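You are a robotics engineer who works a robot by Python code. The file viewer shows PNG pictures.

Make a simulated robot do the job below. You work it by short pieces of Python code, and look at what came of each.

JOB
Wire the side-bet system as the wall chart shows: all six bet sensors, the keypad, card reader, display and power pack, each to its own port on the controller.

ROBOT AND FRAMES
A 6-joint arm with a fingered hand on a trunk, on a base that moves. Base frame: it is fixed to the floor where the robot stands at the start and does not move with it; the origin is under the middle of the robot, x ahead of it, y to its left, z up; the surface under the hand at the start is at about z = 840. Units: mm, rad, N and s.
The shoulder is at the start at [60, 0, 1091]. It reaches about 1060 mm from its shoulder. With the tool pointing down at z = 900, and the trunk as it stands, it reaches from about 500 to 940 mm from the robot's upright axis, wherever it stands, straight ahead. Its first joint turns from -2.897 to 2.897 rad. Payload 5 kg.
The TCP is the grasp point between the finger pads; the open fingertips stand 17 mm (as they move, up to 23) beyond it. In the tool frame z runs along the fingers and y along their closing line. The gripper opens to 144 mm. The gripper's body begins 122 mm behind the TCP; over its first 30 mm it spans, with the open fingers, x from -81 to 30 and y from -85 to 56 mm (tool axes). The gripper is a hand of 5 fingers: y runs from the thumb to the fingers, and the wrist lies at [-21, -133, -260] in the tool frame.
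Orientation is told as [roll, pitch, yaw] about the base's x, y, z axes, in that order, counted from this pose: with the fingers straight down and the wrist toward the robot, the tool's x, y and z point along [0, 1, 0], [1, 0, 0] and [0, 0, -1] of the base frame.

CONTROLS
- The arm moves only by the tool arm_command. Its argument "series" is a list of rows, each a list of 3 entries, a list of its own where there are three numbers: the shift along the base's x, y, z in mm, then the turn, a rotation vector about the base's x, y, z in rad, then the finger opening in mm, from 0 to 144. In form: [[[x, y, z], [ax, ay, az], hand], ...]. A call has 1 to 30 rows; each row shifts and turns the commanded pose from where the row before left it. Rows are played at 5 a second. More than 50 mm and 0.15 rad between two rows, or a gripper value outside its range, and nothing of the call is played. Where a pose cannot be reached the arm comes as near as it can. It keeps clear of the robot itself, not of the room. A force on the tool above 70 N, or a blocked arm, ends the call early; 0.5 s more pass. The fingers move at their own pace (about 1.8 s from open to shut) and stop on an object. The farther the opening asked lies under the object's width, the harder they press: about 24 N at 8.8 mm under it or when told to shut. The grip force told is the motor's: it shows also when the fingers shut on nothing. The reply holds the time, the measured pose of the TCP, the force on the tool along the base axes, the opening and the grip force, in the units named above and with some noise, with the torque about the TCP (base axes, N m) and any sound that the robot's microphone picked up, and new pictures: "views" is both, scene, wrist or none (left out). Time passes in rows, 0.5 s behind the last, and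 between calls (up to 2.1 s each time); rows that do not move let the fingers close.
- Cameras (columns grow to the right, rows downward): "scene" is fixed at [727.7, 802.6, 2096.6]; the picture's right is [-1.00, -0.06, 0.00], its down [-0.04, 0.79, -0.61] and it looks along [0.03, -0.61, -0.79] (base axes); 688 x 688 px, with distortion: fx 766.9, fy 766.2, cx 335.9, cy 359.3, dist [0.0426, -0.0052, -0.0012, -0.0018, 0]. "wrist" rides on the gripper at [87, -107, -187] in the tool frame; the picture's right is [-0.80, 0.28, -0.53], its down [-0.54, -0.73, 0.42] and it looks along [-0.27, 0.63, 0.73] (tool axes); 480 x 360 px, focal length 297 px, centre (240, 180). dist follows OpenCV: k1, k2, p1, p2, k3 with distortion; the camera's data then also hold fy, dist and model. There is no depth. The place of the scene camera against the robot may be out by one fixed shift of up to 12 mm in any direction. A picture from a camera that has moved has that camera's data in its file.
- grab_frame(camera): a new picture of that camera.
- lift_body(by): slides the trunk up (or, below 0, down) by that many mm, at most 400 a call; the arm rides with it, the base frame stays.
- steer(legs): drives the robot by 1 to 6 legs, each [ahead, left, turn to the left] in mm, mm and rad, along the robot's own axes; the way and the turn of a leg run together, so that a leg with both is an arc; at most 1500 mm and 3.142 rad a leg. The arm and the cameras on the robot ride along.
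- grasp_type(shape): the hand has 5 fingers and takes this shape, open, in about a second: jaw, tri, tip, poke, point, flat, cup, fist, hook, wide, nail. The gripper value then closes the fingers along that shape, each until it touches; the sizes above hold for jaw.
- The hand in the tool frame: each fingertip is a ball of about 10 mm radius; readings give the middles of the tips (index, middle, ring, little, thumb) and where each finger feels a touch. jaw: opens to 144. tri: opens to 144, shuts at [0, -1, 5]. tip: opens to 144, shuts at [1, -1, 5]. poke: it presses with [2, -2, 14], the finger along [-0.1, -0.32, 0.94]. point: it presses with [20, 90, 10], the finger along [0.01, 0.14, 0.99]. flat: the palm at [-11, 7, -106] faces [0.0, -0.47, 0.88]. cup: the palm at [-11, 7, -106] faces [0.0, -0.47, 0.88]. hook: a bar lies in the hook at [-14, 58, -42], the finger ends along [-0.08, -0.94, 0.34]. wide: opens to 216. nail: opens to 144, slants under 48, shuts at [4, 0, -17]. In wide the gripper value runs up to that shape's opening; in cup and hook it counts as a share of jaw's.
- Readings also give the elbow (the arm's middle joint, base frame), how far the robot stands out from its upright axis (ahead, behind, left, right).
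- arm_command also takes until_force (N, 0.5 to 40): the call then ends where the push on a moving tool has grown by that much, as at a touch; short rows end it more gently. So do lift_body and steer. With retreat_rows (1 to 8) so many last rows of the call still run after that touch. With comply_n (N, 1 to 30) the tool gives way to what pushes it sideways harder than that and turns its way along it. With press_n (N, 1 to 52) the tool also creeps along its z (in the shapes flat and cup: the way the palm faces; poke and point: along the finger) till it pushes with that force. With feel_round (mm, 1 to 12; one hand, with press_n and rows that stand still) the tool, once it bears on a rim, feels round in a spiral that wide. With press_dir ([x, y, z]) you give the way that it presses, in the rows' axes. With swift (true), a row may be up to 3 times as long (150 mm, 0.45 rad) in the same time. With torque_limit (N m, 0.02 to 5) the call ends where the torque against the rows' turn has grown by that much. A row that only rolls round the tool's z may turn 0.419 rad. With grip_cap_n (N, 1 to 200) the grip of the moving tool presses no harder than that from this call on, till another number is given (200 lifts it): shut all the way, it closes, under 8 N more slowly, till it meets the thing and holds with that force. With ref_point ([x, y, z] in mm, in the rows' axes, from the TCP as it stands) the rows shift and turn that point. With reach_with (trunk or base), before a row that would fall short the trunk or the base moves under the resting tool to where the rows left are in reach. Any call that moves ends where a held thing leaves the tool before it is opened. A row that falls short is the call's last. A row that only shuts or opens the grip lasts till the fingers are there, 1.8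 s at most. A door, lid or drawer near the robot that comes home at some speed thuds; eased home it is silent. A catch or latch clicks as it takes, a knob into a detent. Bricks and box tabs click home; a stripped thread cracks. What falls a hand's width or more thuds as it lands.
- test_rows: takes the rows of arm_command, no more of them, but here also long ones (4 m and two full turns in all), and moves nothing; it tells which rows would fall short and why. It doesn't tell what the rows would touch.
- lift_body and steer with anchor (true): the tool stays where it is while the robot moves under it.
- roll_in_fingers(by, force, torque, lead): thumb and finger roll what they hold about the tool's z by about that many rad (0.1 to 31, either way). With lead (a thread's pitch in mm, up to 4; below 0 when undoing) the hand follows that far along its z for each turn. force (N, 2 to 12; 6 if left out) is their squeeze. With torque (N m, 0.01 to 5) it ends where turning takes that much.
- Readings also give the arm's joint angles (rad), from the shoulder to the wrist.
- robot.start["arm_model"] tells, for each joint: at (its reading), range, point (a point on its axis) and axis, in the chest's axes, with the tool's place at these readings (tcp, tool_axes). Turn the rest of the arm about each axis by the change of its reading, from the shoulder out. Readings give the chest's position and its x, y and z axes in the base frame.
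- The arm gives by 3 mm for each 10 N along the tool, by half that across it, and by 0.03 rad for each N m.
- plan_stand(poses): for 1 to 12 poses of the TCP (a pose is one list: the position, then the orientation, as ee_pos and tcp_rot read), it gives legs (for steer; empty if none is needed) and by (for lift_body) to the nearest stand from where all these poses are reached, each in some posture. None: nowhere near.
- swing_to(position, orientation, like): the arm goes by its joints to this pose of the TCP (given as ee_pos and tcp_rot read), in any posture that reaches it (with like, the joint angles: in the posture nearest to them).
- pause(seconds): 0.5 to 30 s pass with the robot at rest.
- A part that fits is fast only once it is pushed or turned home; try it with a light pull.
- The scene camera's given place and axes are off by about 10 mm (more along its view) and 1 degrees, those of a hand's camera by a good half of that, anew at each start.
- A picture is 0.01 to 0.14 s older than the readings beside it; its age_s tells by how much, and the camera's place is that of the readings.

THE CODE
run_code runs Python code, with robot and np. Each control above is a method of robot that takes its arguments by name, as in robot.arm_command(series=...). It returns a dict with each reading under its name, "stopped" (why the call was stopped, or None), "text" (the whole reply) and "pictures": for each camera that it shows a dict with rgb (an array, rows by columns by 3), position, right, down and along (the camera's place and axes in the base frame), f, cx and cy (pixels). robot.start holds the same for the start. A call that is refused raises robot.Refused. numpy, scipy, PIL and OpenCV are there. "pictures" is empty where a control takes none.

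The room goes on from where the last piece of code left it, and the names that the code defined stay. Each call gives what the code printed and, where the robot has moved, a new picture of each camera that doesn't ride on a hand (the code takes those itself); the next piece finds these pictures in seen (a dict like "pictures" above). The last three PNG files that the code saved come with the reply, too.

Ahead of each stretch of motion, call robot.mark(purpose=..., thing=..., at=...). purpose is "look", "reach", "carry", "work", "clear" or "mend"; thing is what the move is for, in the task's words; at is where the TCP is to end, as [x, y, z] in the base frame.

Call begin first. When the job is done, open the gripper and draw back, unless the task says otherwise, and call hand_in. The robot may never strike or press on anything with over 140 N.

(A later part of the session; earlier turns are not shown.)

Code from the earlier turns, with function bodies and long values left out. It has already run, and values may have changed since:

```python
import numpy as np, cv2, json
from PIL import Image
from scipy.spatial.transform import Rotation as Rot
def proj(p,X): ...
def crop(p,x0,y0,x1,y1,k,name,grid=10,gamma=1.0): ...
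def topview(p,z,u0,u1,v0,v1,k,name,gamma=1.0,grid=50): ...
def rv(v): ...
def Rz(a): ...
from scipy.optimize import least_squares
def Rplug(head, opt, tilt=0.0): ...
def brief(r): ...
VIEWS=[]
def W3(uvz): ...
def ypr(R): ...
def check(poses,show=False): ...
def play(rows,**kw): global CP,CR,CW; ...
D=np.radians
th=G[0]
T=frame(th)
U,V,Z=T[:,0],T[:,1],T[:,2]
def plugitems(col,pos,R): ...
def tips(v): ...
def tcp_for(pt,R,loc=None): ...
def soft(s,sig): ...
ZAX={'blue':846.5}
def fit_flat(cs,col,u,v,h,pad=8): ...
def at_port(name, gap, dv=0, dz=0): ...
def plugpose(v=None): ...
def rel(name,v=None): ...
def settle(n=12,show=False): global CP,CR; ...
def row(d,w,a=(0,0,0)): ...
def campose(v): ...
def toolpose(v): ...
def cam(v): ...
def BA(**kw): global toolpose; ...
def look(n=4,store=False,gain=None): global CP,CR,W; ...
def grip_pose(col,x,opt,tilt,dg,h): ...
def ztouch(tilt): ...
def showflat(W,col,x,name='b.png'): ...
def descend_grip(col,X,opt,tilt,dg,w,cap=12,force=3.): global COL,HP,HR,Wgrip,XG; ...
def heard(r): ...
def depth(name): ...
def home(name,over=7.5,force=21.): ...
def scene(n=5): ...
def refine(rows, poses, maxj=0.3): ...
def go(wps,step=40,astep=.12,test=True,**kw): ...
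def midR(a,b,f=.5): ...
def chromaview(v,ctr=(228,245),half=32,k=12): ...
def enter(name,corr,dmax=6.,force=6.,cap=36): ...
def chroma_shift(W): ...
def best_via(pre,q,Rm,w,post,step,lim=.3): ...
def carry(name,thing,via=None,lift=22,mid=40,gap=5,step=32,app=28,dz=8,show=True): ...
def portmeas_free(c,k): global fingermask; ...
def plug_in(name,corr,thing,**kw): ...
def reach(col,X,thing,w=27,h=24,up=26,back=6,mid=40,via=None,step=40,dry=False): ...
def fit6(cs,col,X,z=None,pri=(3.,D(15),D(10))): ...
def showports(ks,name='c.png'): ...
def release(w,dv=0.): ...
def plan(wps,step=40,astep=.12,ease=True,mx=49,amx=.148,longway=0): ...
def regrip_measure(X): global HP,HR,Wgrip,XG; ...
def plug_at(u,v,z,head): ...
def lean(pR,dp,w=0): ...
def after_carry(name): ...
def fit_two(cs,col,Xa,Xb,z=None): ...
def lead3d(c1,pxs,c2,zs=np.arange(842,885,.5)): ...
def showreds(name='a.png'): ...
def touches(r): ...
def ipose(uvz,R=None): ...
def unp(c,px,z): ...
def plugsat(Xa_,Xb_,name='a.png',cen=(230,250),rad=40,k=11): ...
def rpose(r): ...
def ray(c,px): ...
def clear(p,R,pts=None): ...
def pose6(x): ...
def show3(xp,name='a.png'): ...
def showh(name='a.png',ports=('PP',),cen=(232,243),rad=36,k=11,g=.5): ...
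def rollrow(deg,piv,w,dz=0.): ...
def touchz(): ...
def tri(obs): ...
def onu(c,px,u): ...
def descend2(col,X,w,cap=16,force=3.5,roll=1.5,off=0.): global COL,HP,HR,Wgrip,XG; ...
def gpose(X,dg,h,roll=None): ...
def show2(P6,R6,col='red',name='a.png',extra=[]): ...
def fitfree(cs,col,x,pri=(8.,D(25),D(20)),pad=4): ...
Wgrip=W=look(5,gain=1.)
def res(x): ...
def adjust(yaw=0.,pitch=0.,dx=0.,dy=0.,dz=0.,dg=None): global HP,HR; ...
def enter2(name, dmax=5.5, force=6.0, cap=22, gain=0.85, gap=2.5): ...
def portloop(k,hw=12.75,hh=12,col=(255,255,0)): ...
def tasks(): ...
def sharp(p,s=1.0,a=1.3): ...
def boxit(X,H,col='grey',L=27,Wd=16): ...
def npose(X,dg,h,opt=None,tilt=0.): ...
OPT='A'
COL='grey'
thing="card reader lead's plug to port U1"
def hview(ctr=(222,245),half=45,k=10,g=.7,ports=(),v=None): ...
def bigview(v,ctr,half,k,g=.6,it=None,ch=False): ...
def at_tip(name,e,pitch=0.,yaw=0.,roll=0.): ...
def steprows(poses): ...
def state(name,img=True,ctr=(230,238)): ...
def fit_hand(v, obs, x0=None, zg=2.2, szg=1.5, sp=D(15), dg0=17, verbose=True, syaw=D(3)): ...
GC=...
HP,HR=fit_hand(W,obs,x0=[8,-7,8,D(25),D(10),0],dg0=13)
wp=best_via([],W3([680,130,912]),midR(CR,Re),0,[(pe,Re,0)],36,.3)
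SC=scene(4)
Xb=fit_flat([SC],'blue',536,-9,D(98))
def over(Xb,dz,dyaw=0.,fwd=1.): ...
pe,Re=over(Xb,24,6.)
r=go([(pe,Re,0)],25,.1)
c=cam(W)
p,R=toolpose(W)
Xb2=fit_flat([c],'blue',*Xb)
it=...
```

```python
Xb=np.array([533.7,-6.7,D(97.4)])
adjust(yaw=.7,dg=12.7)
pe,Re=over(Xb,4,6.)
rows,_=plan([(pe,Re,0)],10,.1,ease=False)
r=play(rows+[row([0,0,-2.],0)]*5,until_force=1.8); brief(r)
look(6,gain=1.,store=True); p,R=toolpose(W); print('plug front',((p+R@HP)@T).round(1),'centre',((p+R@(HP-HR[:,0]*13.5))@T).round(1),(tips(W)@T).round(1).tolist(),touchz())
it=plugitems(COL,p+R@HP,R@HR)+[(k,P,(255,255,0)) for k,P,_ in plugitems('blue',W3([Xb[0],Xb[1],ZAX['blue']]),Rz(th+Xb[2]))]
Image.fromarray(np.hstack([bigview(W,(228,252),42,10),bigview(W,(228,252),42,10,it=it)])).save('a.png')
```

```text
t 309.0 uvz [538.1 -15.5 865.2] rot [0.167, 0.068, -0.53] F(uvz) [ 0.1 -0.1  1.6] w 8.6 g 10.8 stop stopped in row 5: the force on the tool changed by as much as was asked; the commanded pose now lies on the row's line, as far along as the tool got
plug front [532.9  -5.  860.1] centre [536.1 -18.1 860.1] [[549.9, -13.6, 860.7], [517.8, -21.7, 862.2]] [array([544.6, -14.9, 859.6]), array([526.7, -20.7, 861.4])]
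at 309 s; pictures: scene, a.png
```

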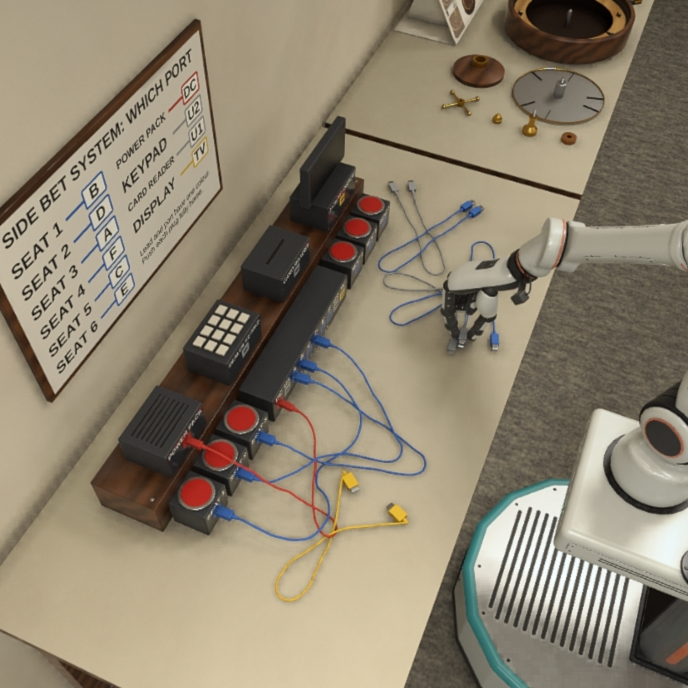

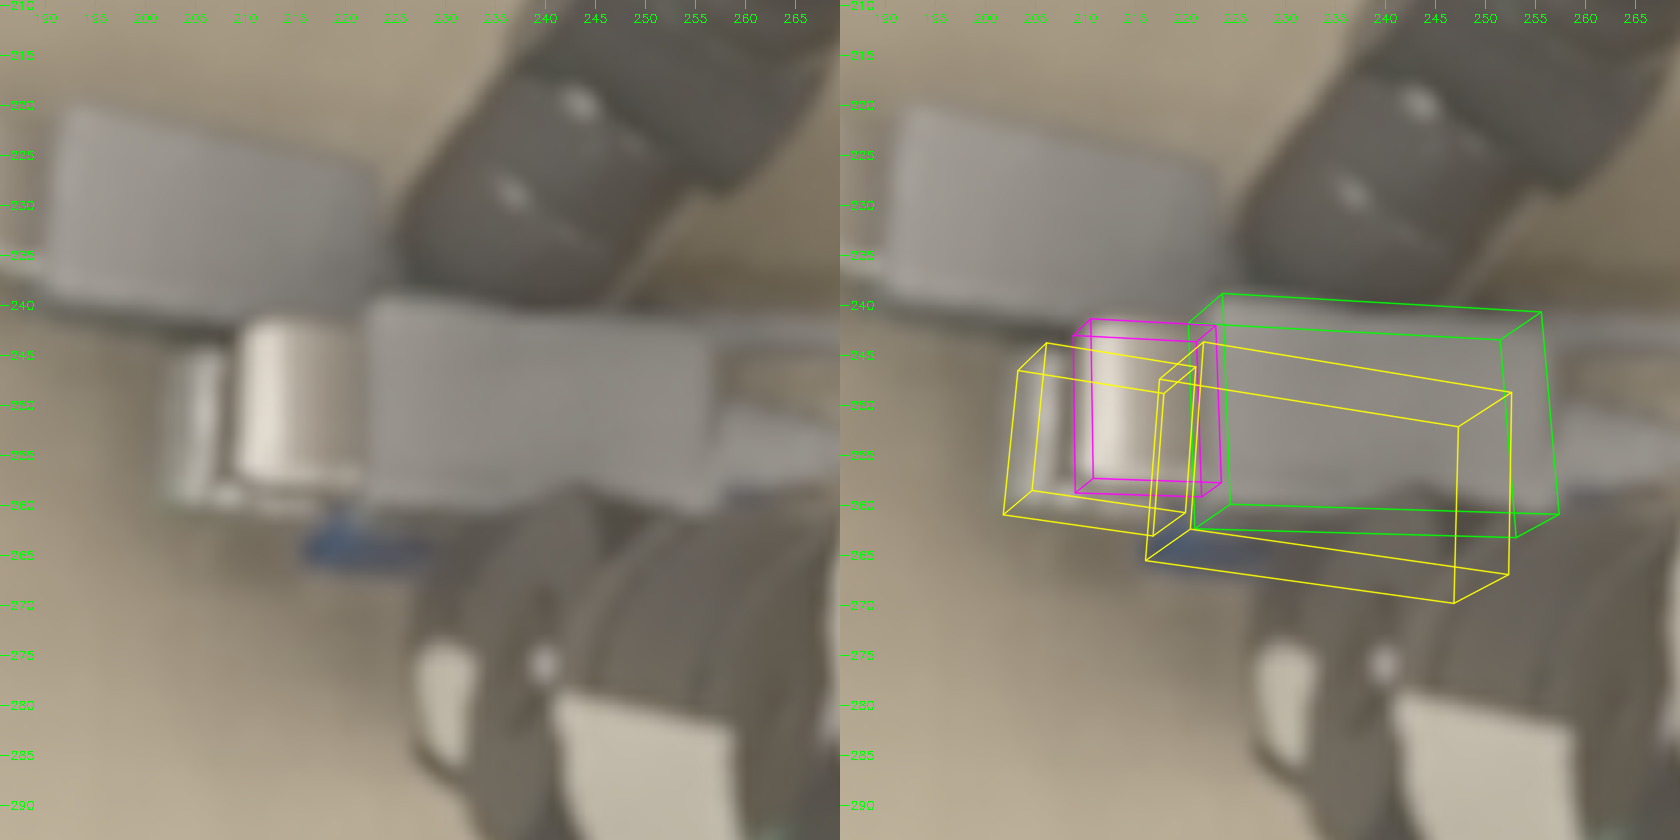

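```python
h=Xb[2]
r=play([row([-2*np.cos(h)-.4,-2*np.sin(h),0],0,[0,D(-0),D(2)]),row([-2*np.cos(h)-.4,-2*np.sin(h),-.5],0,[0,0,D(2)]),row([0,0,-1.2],0),row([0,0,-1.2],0)],grip_cap_n=4,until_force=2.5); brief(r); print(r['fingertips'][0],r['fingertips'][4])
look(6,gain=1.,store=True); p,R=toolpose(W); print('plug front',((p+R@HP)@T).round(1),'centre',((p+R@(HP-HR[:,0]*13.5))@T).round(1),(tips(W)@T).round(1).tolist(),touchz())
it=plugitems(COL,p+R@HP,R@HR)+[(k,P,(255,255,0)) for k,P,_ in plugitems('blue',W3([Xb[0],Xb[1],ZAX['blue']]),Rz(th+Xb[2]))]
Image.fromarray(np.hstack([bigview(W,(228,252),42,10),bigview(W,(228,252),42,10,it=it)])).save('a.png')
```

```text
t 310.6 uvz [539.7 -19.1 864.2] rot [0.166, 0.068, -0.458] F(uvz) [0.  0.  1.4] w 10.0 g 3.6 stop stopped in row 4: the force on the tool changed by as much as was asked; the commanded pose now lies on the row's line, as far along as the tool got
[1.3, 15.2, 5.8] [-3.7, -18.5, 5.1]
plug front [532.5  -9.4 858.3] centre [536.6 -22.3 858.3] [[553.3, -18.8, 857.6], [519.4, -20.4, 859.8]] [array([545.7, -17.3, 857.4]), array([527.8, -22. , 859.5])]
at 311 s; pictures: scene, a.png
```

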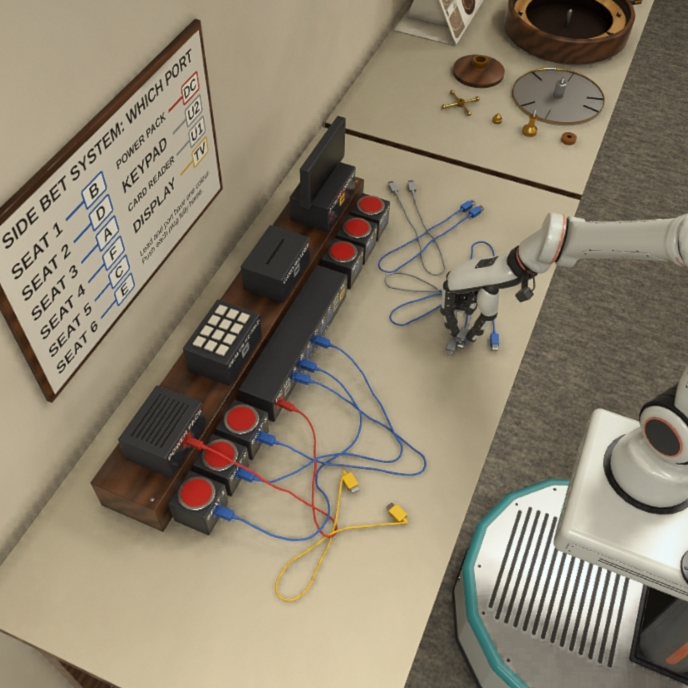

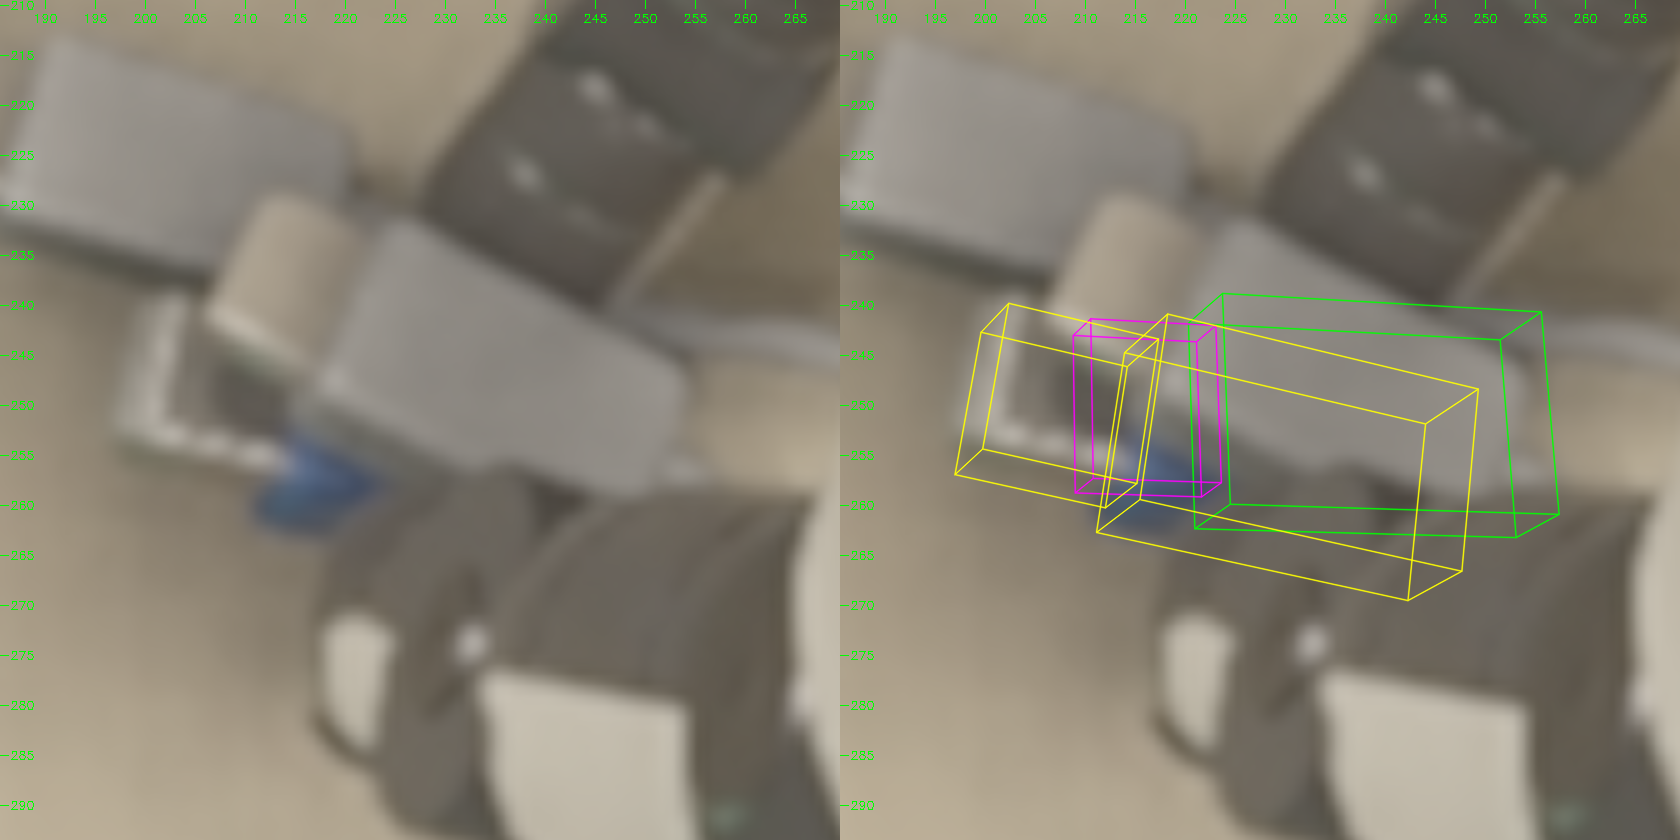

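```python
obs=[(GC['FF'],(225.5,230.8)),(GC['NF'],(218.,248.)),(GC['FR'],(254.6,246.)),(GC['tF'],(213.,228.7)),(GC['tN'],(206.,241.))]
HP,HR=fit_hand(W,obs,x0=[12,0,8,0,0,0],dg0=13,zg=1.6,syaw=D(6))
p,R=toolpose(W); print('front',((p+R@HP)@T).round(1),'world ypr',np.degrees(Rot.from_matrix(Rz(-th)@R@HR).as_euler('ZYX')).round(1))
r=play([row([0,0,0],19.5)]); brief(r)
r=W['read']; import copy
look(2,gain=1.); look(8,store=True); V1=W; print((tips(W)@T).round(1).tolist(),touchz())
it=plugitems(COL,p+R@HP,R@HR)+[(k,P,(255,255,0)) for k,P,_ in plugitems('blue',W3([Xb[0],Xb[1],ZAX['blue']]),Rz(th+Xb[2]))]
Image.fromarray(np.hstack([bigview(W,(228,248),36,12),bigview(W,(228,248),36,12,it=it)])).save('a.png')
```

```text
HP [12.4  0.1  9.2] yaw,pitch,roll [-1.8 12.4 -2.1] +- [1.2 2.4 2.5] grip at [-14.    0.3   0.8] res [-0.4  0.8  0.2  0.4  0.5  0.4 -1.4 -0.9  1.  -0.2  0.6 -0.6 -0.1  1.7 -0.3  0.8]
front [539.4  -5.9 857.1] world ypr [82.6  3.   2.2]
t 311.8 uvz [538.  -19.6 862.9] rot [0.166, 0.068, -0.458] F(uvz) [ 0.  -0.4 -0.4] w 19.1 g 0.0 stop None
[[556.9, -20.0, 856.0], [516.5, -17.6, 861.1]] []
at 312 s; pictures: scene, a.png
```

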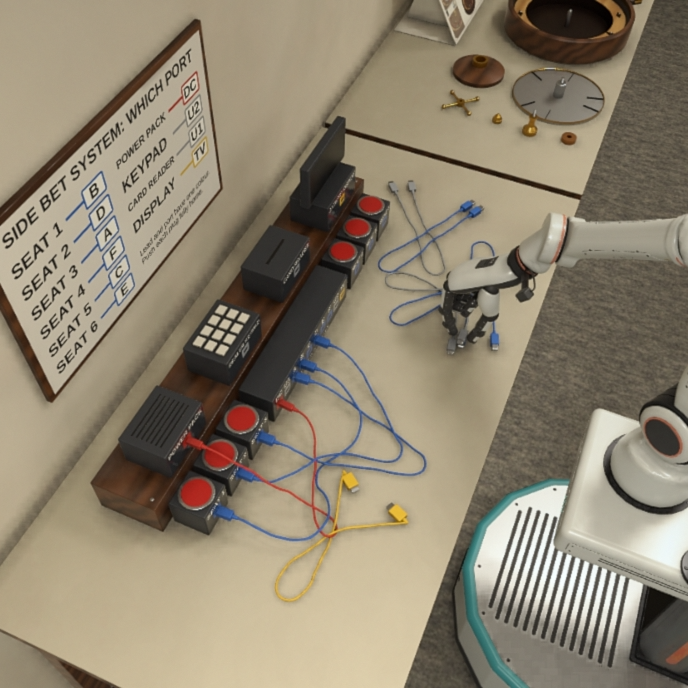

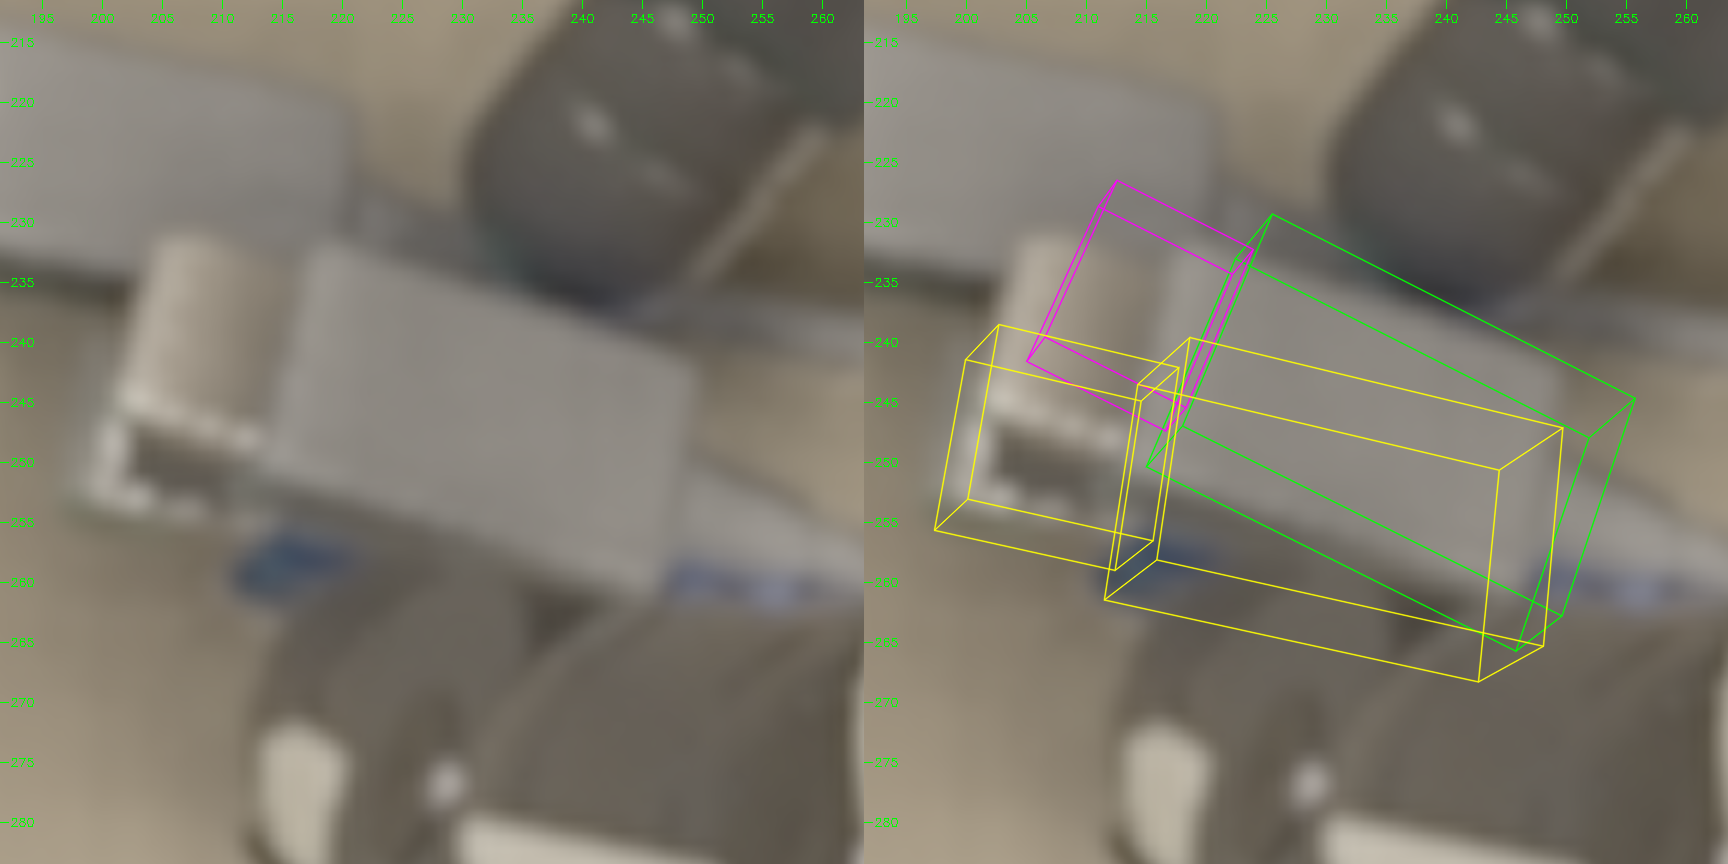

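```python
def flat_from_corners(v,obs,z):
    c=cam(v)
    def res(x): return (proj(c,np.array([o[0] for o in obs])@Rz(th+x[2]).T+W3([x[0],x[1],z]))-np.array([o[1] for o in obs])).ravel()
    s=least_squares(res,[535,0,D(90)]); return s.x,s.fun
obs1=[(GC['FF'],(218.2,231.3)),(GC['NF'],(213.1,250.2)),(GC['NR'],(245.7,261.6)),(GC['FR'],(249.7,242.1))]
for z in(856.5,857.5,858.5):
    x,f=flat_from_corners(V1,obs1,z); print(z,x[:2].round(1),np.degrees(x[2]).round(1),f.round(1))
ZS=857.5; X,_=flat_from_corners(V1,obs1,ZS)
TL=D(8); DG=22.5
def spose(X,dg,zc,roll=1.):
    R=Rplug(X[2],OPT,TL)@rv([-D(roll),0,0]); return tcp_for(W3([X[0]-dg*np.cos(X[2]),X[1]-dg*np.sin(X[2]),zc]),R),R
pg,Rg=spose(X,DG,861.2,roll=2.)
f=np.array([[1,19,5.8],[1,-21,4.9]]); print(((f@Rg.T+pg)@T).round(1),(pg-CP)@T,ypr(Rg),ypr(CR))
```

```text
856.5 [536.2  -1.7] 91.4 [ 0.3  0.2  0.5  0.  -0.2 -0.4 -0.6  0.4]
857.5 [535.8  -1.5] 91.5 [ 0.2  0.1  0.4  0.  -0.2 -0.4 -0.5  0.3]
858.5 [535.4  -1.2] 91.5 [ 0.2  0.   0.3  0.  -0.1 -0.3 -0.4  0.3]
[[556.3 -22.7 861. ]
 [516.3 -23.7 860.5]] [-0.407 -5.147  2.677] [ 0.025  0.14  -0.035] [-0.115  0.166  0.07 ]
at 312 s; pictures: none, as the robot has not moved
```

```python
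robot.mark(purpose="reach",thing="card reader lead's plug",at=pg.round().tolist())
r=go([(pg,Rg,23)],step=4,astep=.06)
look(2,gain=1.); look(8,store=True); V2=W; print(((CP-pg)@T).round(1),(tips(W)@T).round(1).tolist(),touchz())
it=plugitems(COL,W3([X[0],X[1],ZS]),Rz(th+X[2]))
Image.fromarray(np.hstack([bigview(W,(222,242),36,12),bigview(W,(222,242),36,12,it=it)])).save('a.png')
```

```text
t 312.9 uvz [537.7 -25.7 867. ] rot [0.14, -0.04, -0.337] F(uvz) [-0.7 -0.4 -0.4] w 20.6 g 0.1 stop None
[ 0.1 -0.7  0.6] [[557.7, -23.3, 861.7], [515.8, -25.5, 861.2]] []
at 313 s; pictures: scene, a.png
```

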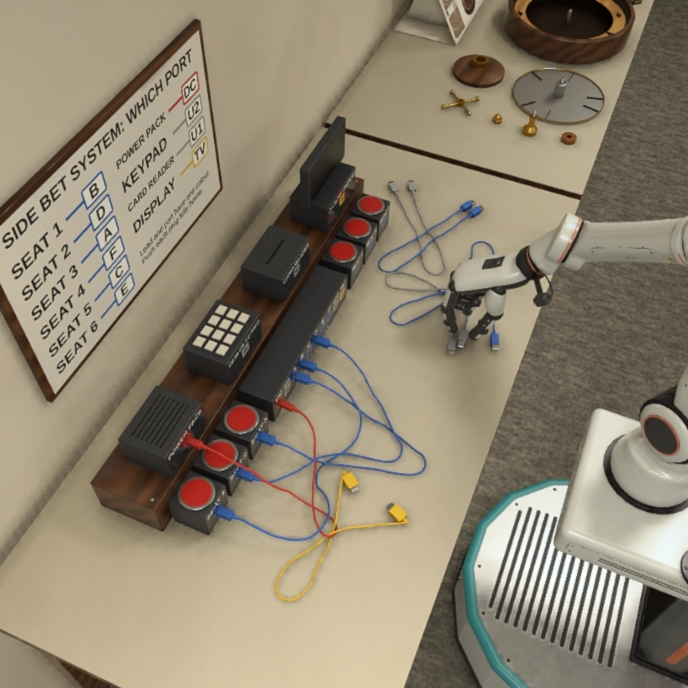

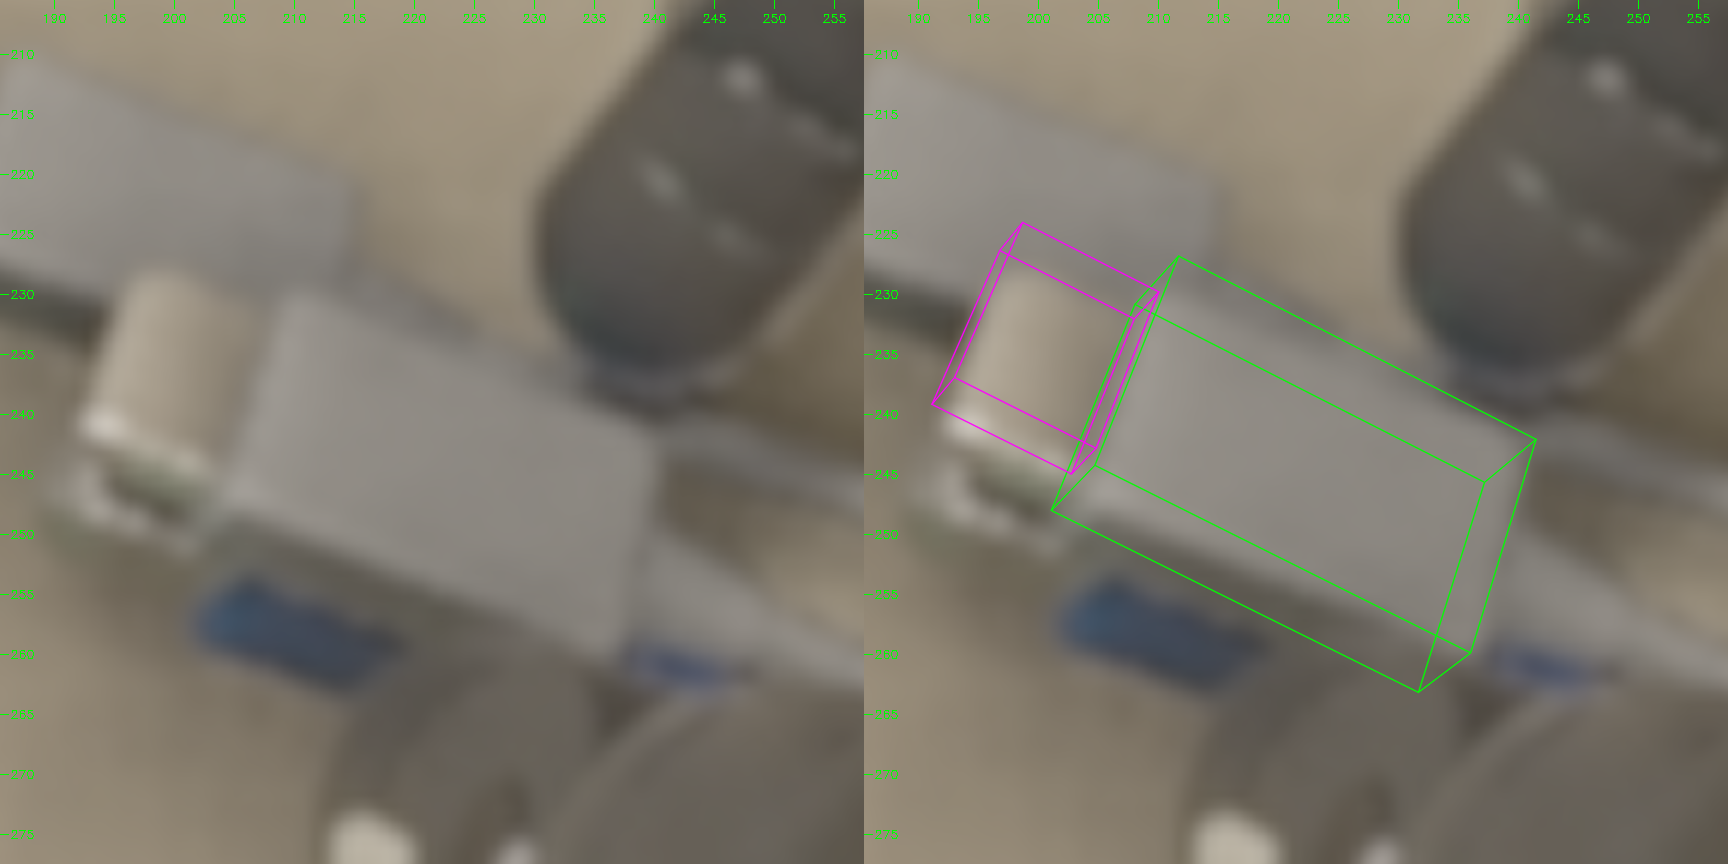

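```python
obs2=[(GC['FF'],(209.6,229.3)),(GC['NF'],(204.1,247.3)),(GC['NR'],(236.7,260.1)),(GC['FR'],(240.6,241.6))]
for z in(856.5,857.5,858.5):
    x,f=flat_from_corners(V2,obs2,z); print(z,x[:2].round(1),np.degrees(x[2]).round(1),f.round(1))
X,_=flat_from_corners(V2,obs2,ZS)
pg,Rg=spose(X,22.,860.9,roll=2.); print(((pg-CP)@T).round(1))
rows,_=plan([(pg,Rg,21)],4,.12,ease=False)
r=play(rows+[row([0,0,0],0)]*2,grip_cap_n=11); brief(r)
look(2,gain=1.); look(8,store=True); V3=Wgrip=W; print((tips(W)@T).round(1).tolist(),touchz(),W['read']['touch'],W['read']['fingertips'][0::4])
it=plugitems(COL,W3([X[0],X[1],ZS]),Rz(th+X[2]))
Image.fromarray(np.hstack([bigview(W,(222,242),36,12),bigview(W,(222,242),36,12,it=it)])).save('a.png')
```

```text
856.5 [533.8  -1.6] 96.7 [ 0.3  0.3  0.7 -0.  -0.5 -0.5 -0.7  0.3]
857.5 [533.3  -1.4] 96.7 [ 0.3  0.2  0.7 -0.  -0.4 -0.4 -0.6  0.3]
858.5 [532.7  -1.2] 96.7 [ 0.2  0.1  0.6  0.  -0.3 -0.3 -0.5  0.2]
[-0.5  1.5 -0.9]
t 315.0 uvz [537.  -23.1 865.6] rot [0.139, -0.038, -0.24] F(uvz) [-0.5 -0.6 -0.4] w 10.7 g 10.7 stop None
[[551.1, -19.6, 860.1], [520.1, -24.9, 861.5]] [array([544.8, -20. , 859.8]), array([527.7, -22.9, 860.8])] [[1.2, 8.1, 6.4], None, None, None, [0.5, -9.1, 4.7]] [[0.8, 14.4, 6.3], [-0.5, -16.9, 3.6]]
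at 315 s; pictures: scene, a.png
```

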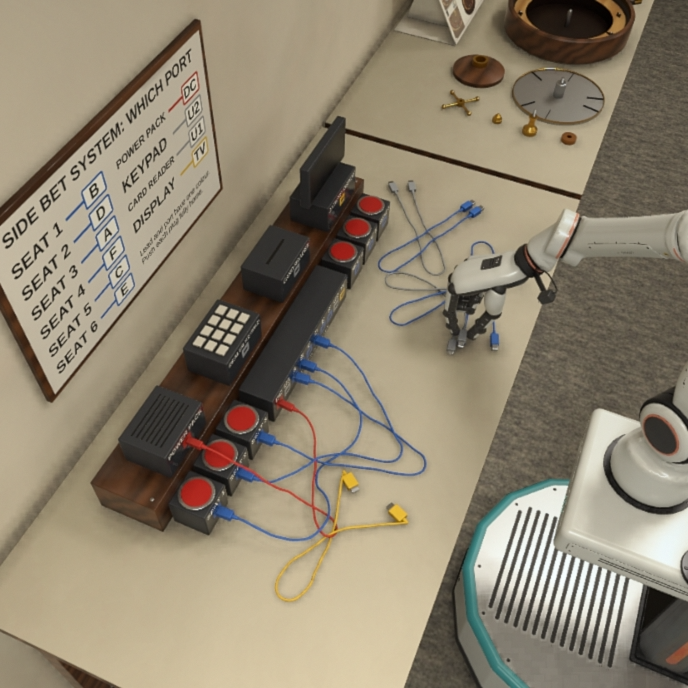

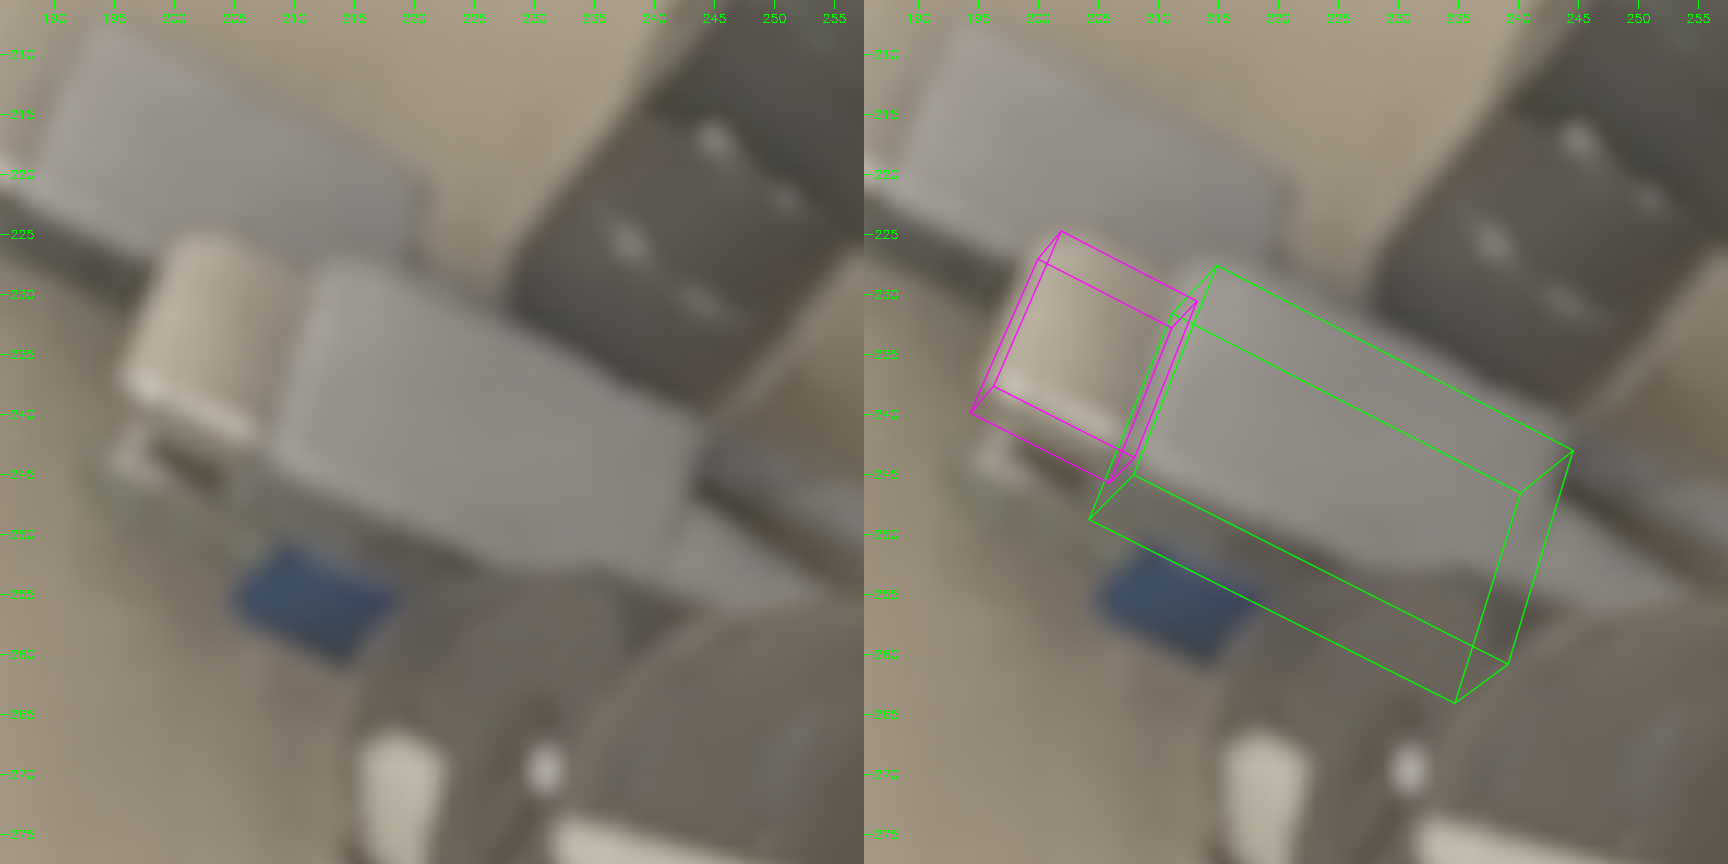

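```python
for k in('FF','NF','NFb'): GC[k][0]=0.
for k in('FR','NR'): GC[k][0]=-27.
obs3=[(GC['FF'],(212.8,226.6)),(GC['NF'],(207.2,244.4)),(GC['FR'],(244.3,241.2)),(GC['tF'],(201.2,224.2)),(GC['tN'],(195.2,237.5))]
for z in(855.5,857.5,859.5):
    x,f=flat_from_corners(V3,obs3,z); print(z,x[:2].round(1),np.degrees(x[2]).round(1),f.round(1),'axis u at pinch',(x[0]-(x[1]+21.5)/np.tan(x[2])).round(1))
P_,Q_=fit_hand(V3,obs3,x0=[21,0,10,0,D(8),0],dg0=21,zg=3.2,szg=3,syaw=D(4))
p,R=toolpose(V3); print('free fit: front',((p+R@P_)@T).round(1),np.degrees(Rot.from_matrix(Rz(-th)@R@Q_).as_euler('ZYX')).round(1))
# the earlier grip as a check of the method
Vl=[v for v in VIEWS if abs(v['read']['time']-270.4)<1.][-1]
obsl=[(GC['FF'],(219.5,227.8)),(GC['NF'],(214.,246.3)),(GC['FR'],(249.,241.8)),(GC['tF'],(207.,226.5)),(GC['tN'],(202.8,238.6))]
P_,Q_=fit_hand(Vl,obsl,x0=[17,0,8,0,D(5),0],dg0=17,zg=2.,szg=3,syaw=D(4))
```

```text
855.5 [534.6  -0.6] 98.9 [ 0.6  0.4  0.2 -0.5 -1.1  0.  -0.5  0.4  0.6 -0.2] axis u at pinch 537.9
857.5 [533.5  -0.4] 99.0 [ 0.6  0.3  0.2 -0.4 -0.8  0.  -0.6  0.3  0.5 -0.2] axis u at pinch 536.8
859.5 [532.3  -0.1] 99.0 [ 0.6  0.2  0.2 -0.3 -0.5  0.1 -0.7  0.2  0.3 -0.2] axis u at pinch 535.7
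HP [21.6 -1.1 10.8] yaw,pitch,roll [2.  9.4 0.6] +- [1.  2.3 2.4] grip at [-22.1  -0.1   2.2] res [ 1.4  0.4 -0.1 -0.5 -0.6 -0.3 -1.2  0.6  0.4 -0.2 -0.1 -0.3 -0.1  0.3 -1.   0.6]
free fit: front [533.3  -0.4 858. ] [98.5  1.5 -1.7]
HP [17.6 -1.1  7.6] yaw,pitch,roll [4.6 4.5 1.8] +- [0.9 1.9 2.3] grip at [-17.1   0.1   1.1] res [ 0.1  0.7  0.8 -0.8  0.1  0.5 -0.4 -1.3 -0.7  1.1  0.3 -0.3 -0.  -0.4 -0.2  0.3]
at 315 s; pictures: none, as the robot has not moved
```

```python
ZS=857.9; XG,_=flat_from_corners(V3,obs3,ZS); p,R=toolpose(V3); HP=R.T@(W3([XG[0],XG[1],ZS])-p); HR=R.T@Rz(th+XG[2]); print(HP); DG=22.
pe,Re=at_tip('U1',[-5,0,10],6.5,-1.); pm,Rm=at_tip('U1',[-26,-6,24],5.,2.)
robot.mark(purpose="carry",thing=thing,at=at_port('U1',-10)[0].round().tolist())
wp=best_via([(CP+Z*18+V*3,CR,0)],W3([630,120,922]),midR(CR,Re),0,[(pm,Rm,0),(pe,Re,0)],32,.33)
r=go(wp,32,grip_cap_n=13); print(r['touch'],r['fingertips'][0::4])
look(2,gain=1.); look(8,store=True); e=rel('U1',W); print((tips(W)@T).round(1).tolist())
p,R=toolpose(W); it=plugitems(COL,p+R@HP,R@HR)
Image.fromarray(np.hstack([bigview(W,(222,242),36,12,g=.55),bigview(W,(222,242),36,12,g=.55,it=it)])).save('a.png'); crop(W,0,0,480,360,2,'b.png',20,.7);
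```

```text
[21.588 -1.152 10.881]
via (40, 40, 20) jump 0.48 end q [-0.43  0.78  0.    1.07 -1.27  1.99  1.48]
t 321.0 uvz [764.4 260.6 895.4] rot [0.025, -0.042, -1.984] F(uvz) [-0.1  0.7  1.2] w 11.3 g 13.2 stop None
[[0.7, 7.8, 4.8], None, None, None, [1.2, -9.3, 5.5]] [[0.8, 14.4, 6.3], [1.4, -17.0, 3.7]]
tip-port uvz [-4.14 -0.49 10.55] roll,pitch,yaw [ 0.02  6.56 -1.22]
[[763.8, 245.1, 889.9], [766.2, 276.5, 891.2]]
at 321 s; pictures: scene, a.png, b.png
```

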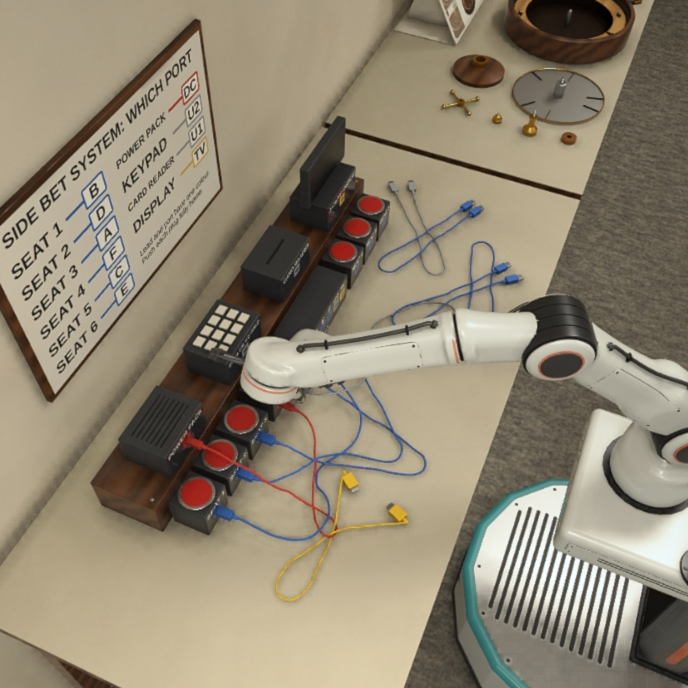

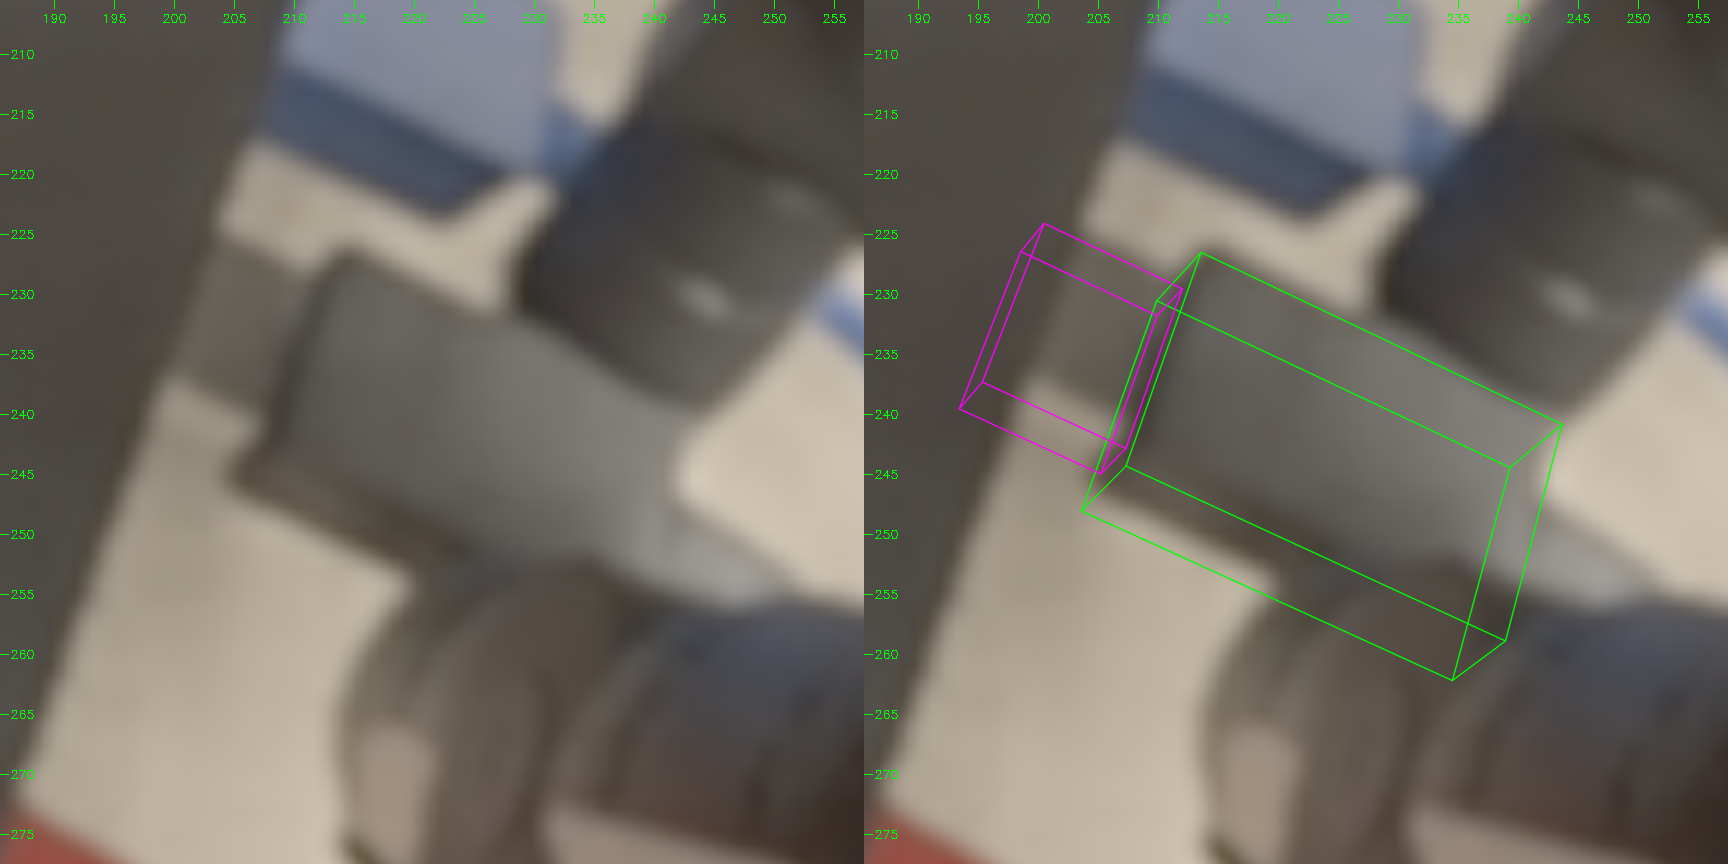

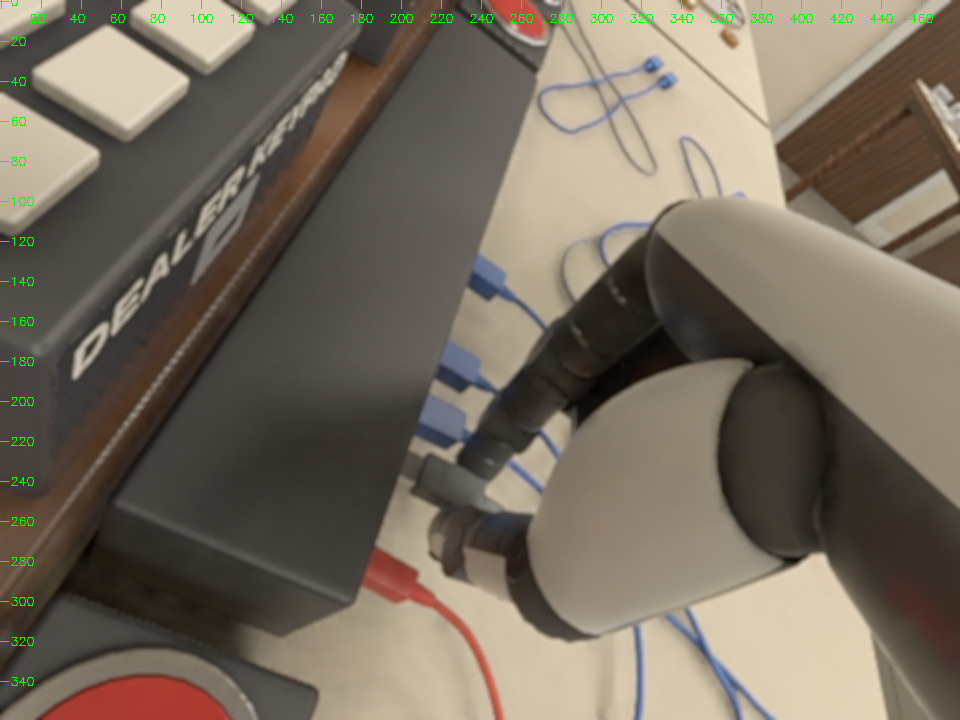

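```python
adjust(yaw=-1.8,pitch=-.7,dx=.3,dg=22.); rel('U1',W)
robot.mark(purpose="work",thing=thing,at=at_port('U1',-10)[0].round().tolist())
r=play(steprows([at_tip('U1',[-2.6,-.4,7.5],6.5,-1.),at_tip('U1',[-2,-.2,3.5],6.5,-1.),at_tip('U1',[-2,-.2,.3],6.5,-1.)]),until_force=4.); brief(r)
state('U1',ctr=(222,242))
```

```text
tip-port uvz [-3.83 -1.5  10.91] roll,pitch,yaw [-0.11  5.86 -3.02]
t 322.3 uvz [766.5 260.5 885.2] rot [0.02, -0.037, -1.953] F(uvz) [ 0.6 -0.2  0.3] w 11.3 g 13.1 stop None
tip-port uvz [-0.98  0.29  0.57] roll,pitch,yaw [ 0.15  6.17 -1.14]
[] [[767.1, 245.8, 879.7], [768.5, 277.3, 881.2]] [[1.3, 8.0, 4.8], [1.2, -9.1, 4.4]] [0.8, 14.4, 6.3] [1.4, -17.0, 3.7]
at 322 s; pictures: scene, b.png
```

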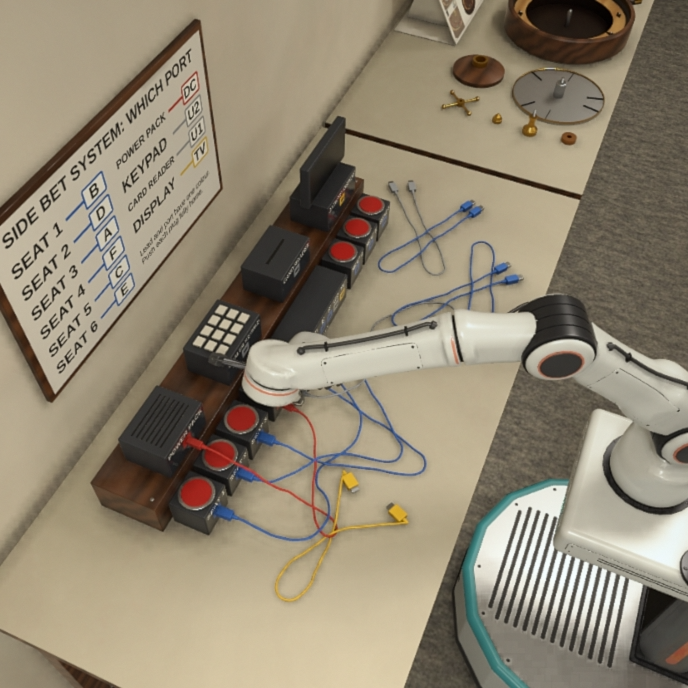

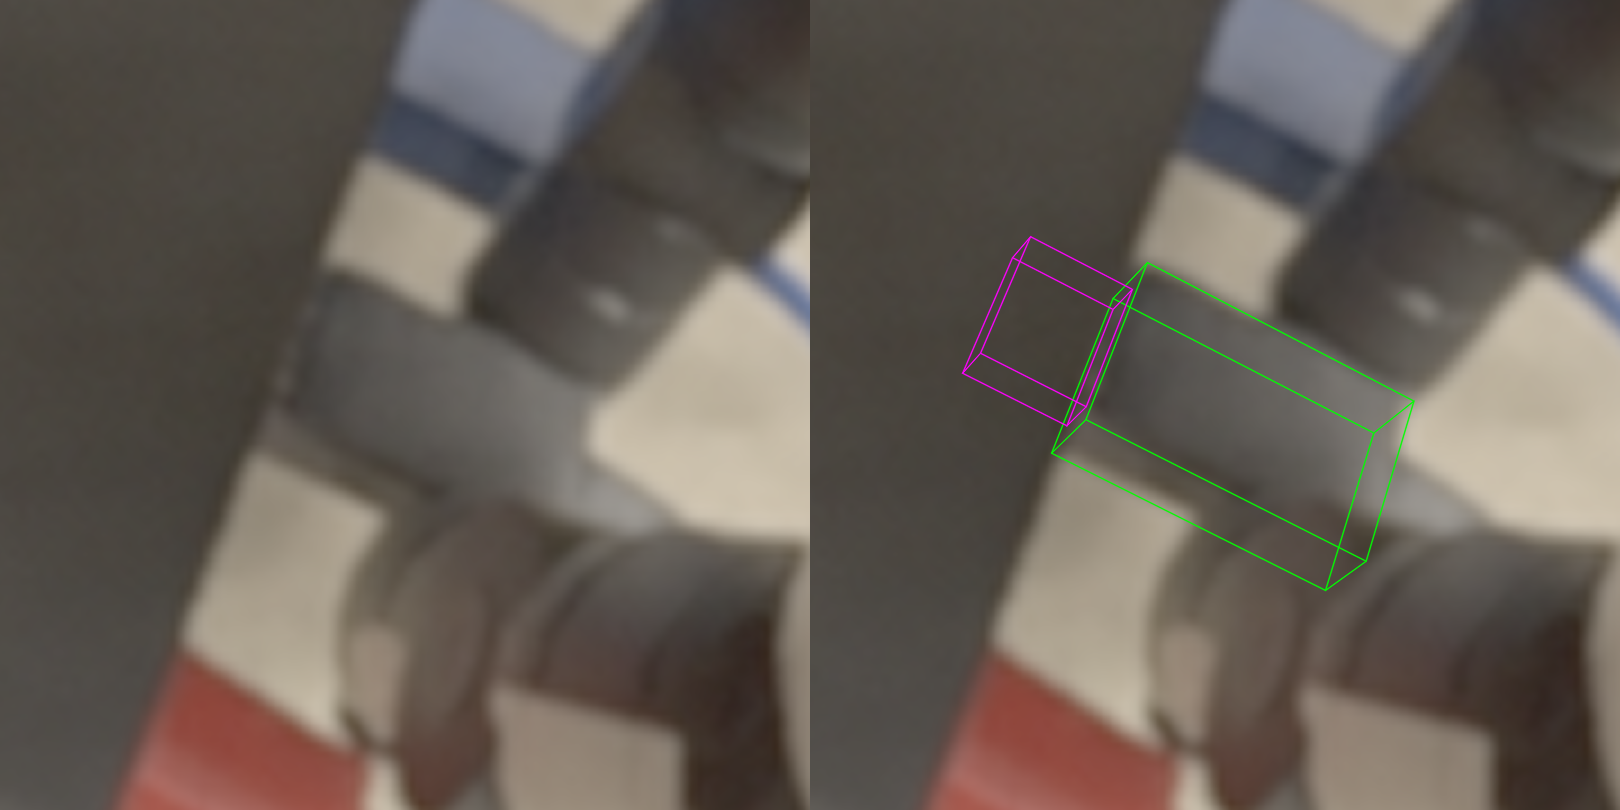

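```python
r=play([row([1.5,-.6,-.4],0),row([2,0,-.1],0),row([2,0,-.3],0),row([1.5,0,-.4],0)],until_force=6.5,grip_cap_n=16); brief(r)
state('U1',ctr=(222,242))
```

```text
t 323.8 uvz [769.8 259.7 884.8] rot [0.02, -0.037, -1.953] F(uvz) [-2.4  0.6 -1. ] w 11.8 g 15.8 stop stopped in row 4: the force on the tool changed by as much as was asked; the commanded pose now lies on the row's line, as far along as the tool got
tip-port uvz [ 2.78 -0.62 -0.57] roll,pitch,yaw [ 0.19  6.15 -1.14]
[] [[770.9, 244.9, 878.5], [770.5, 277.0, 880.7]] [[0.7, 8.8, 4.7], [0.5, -8.4, 4.0]] [0.8, 14.4, 6.3] [-0.3, -17.6, 3.0]
at 324 s; pictures: scene, b.png
```

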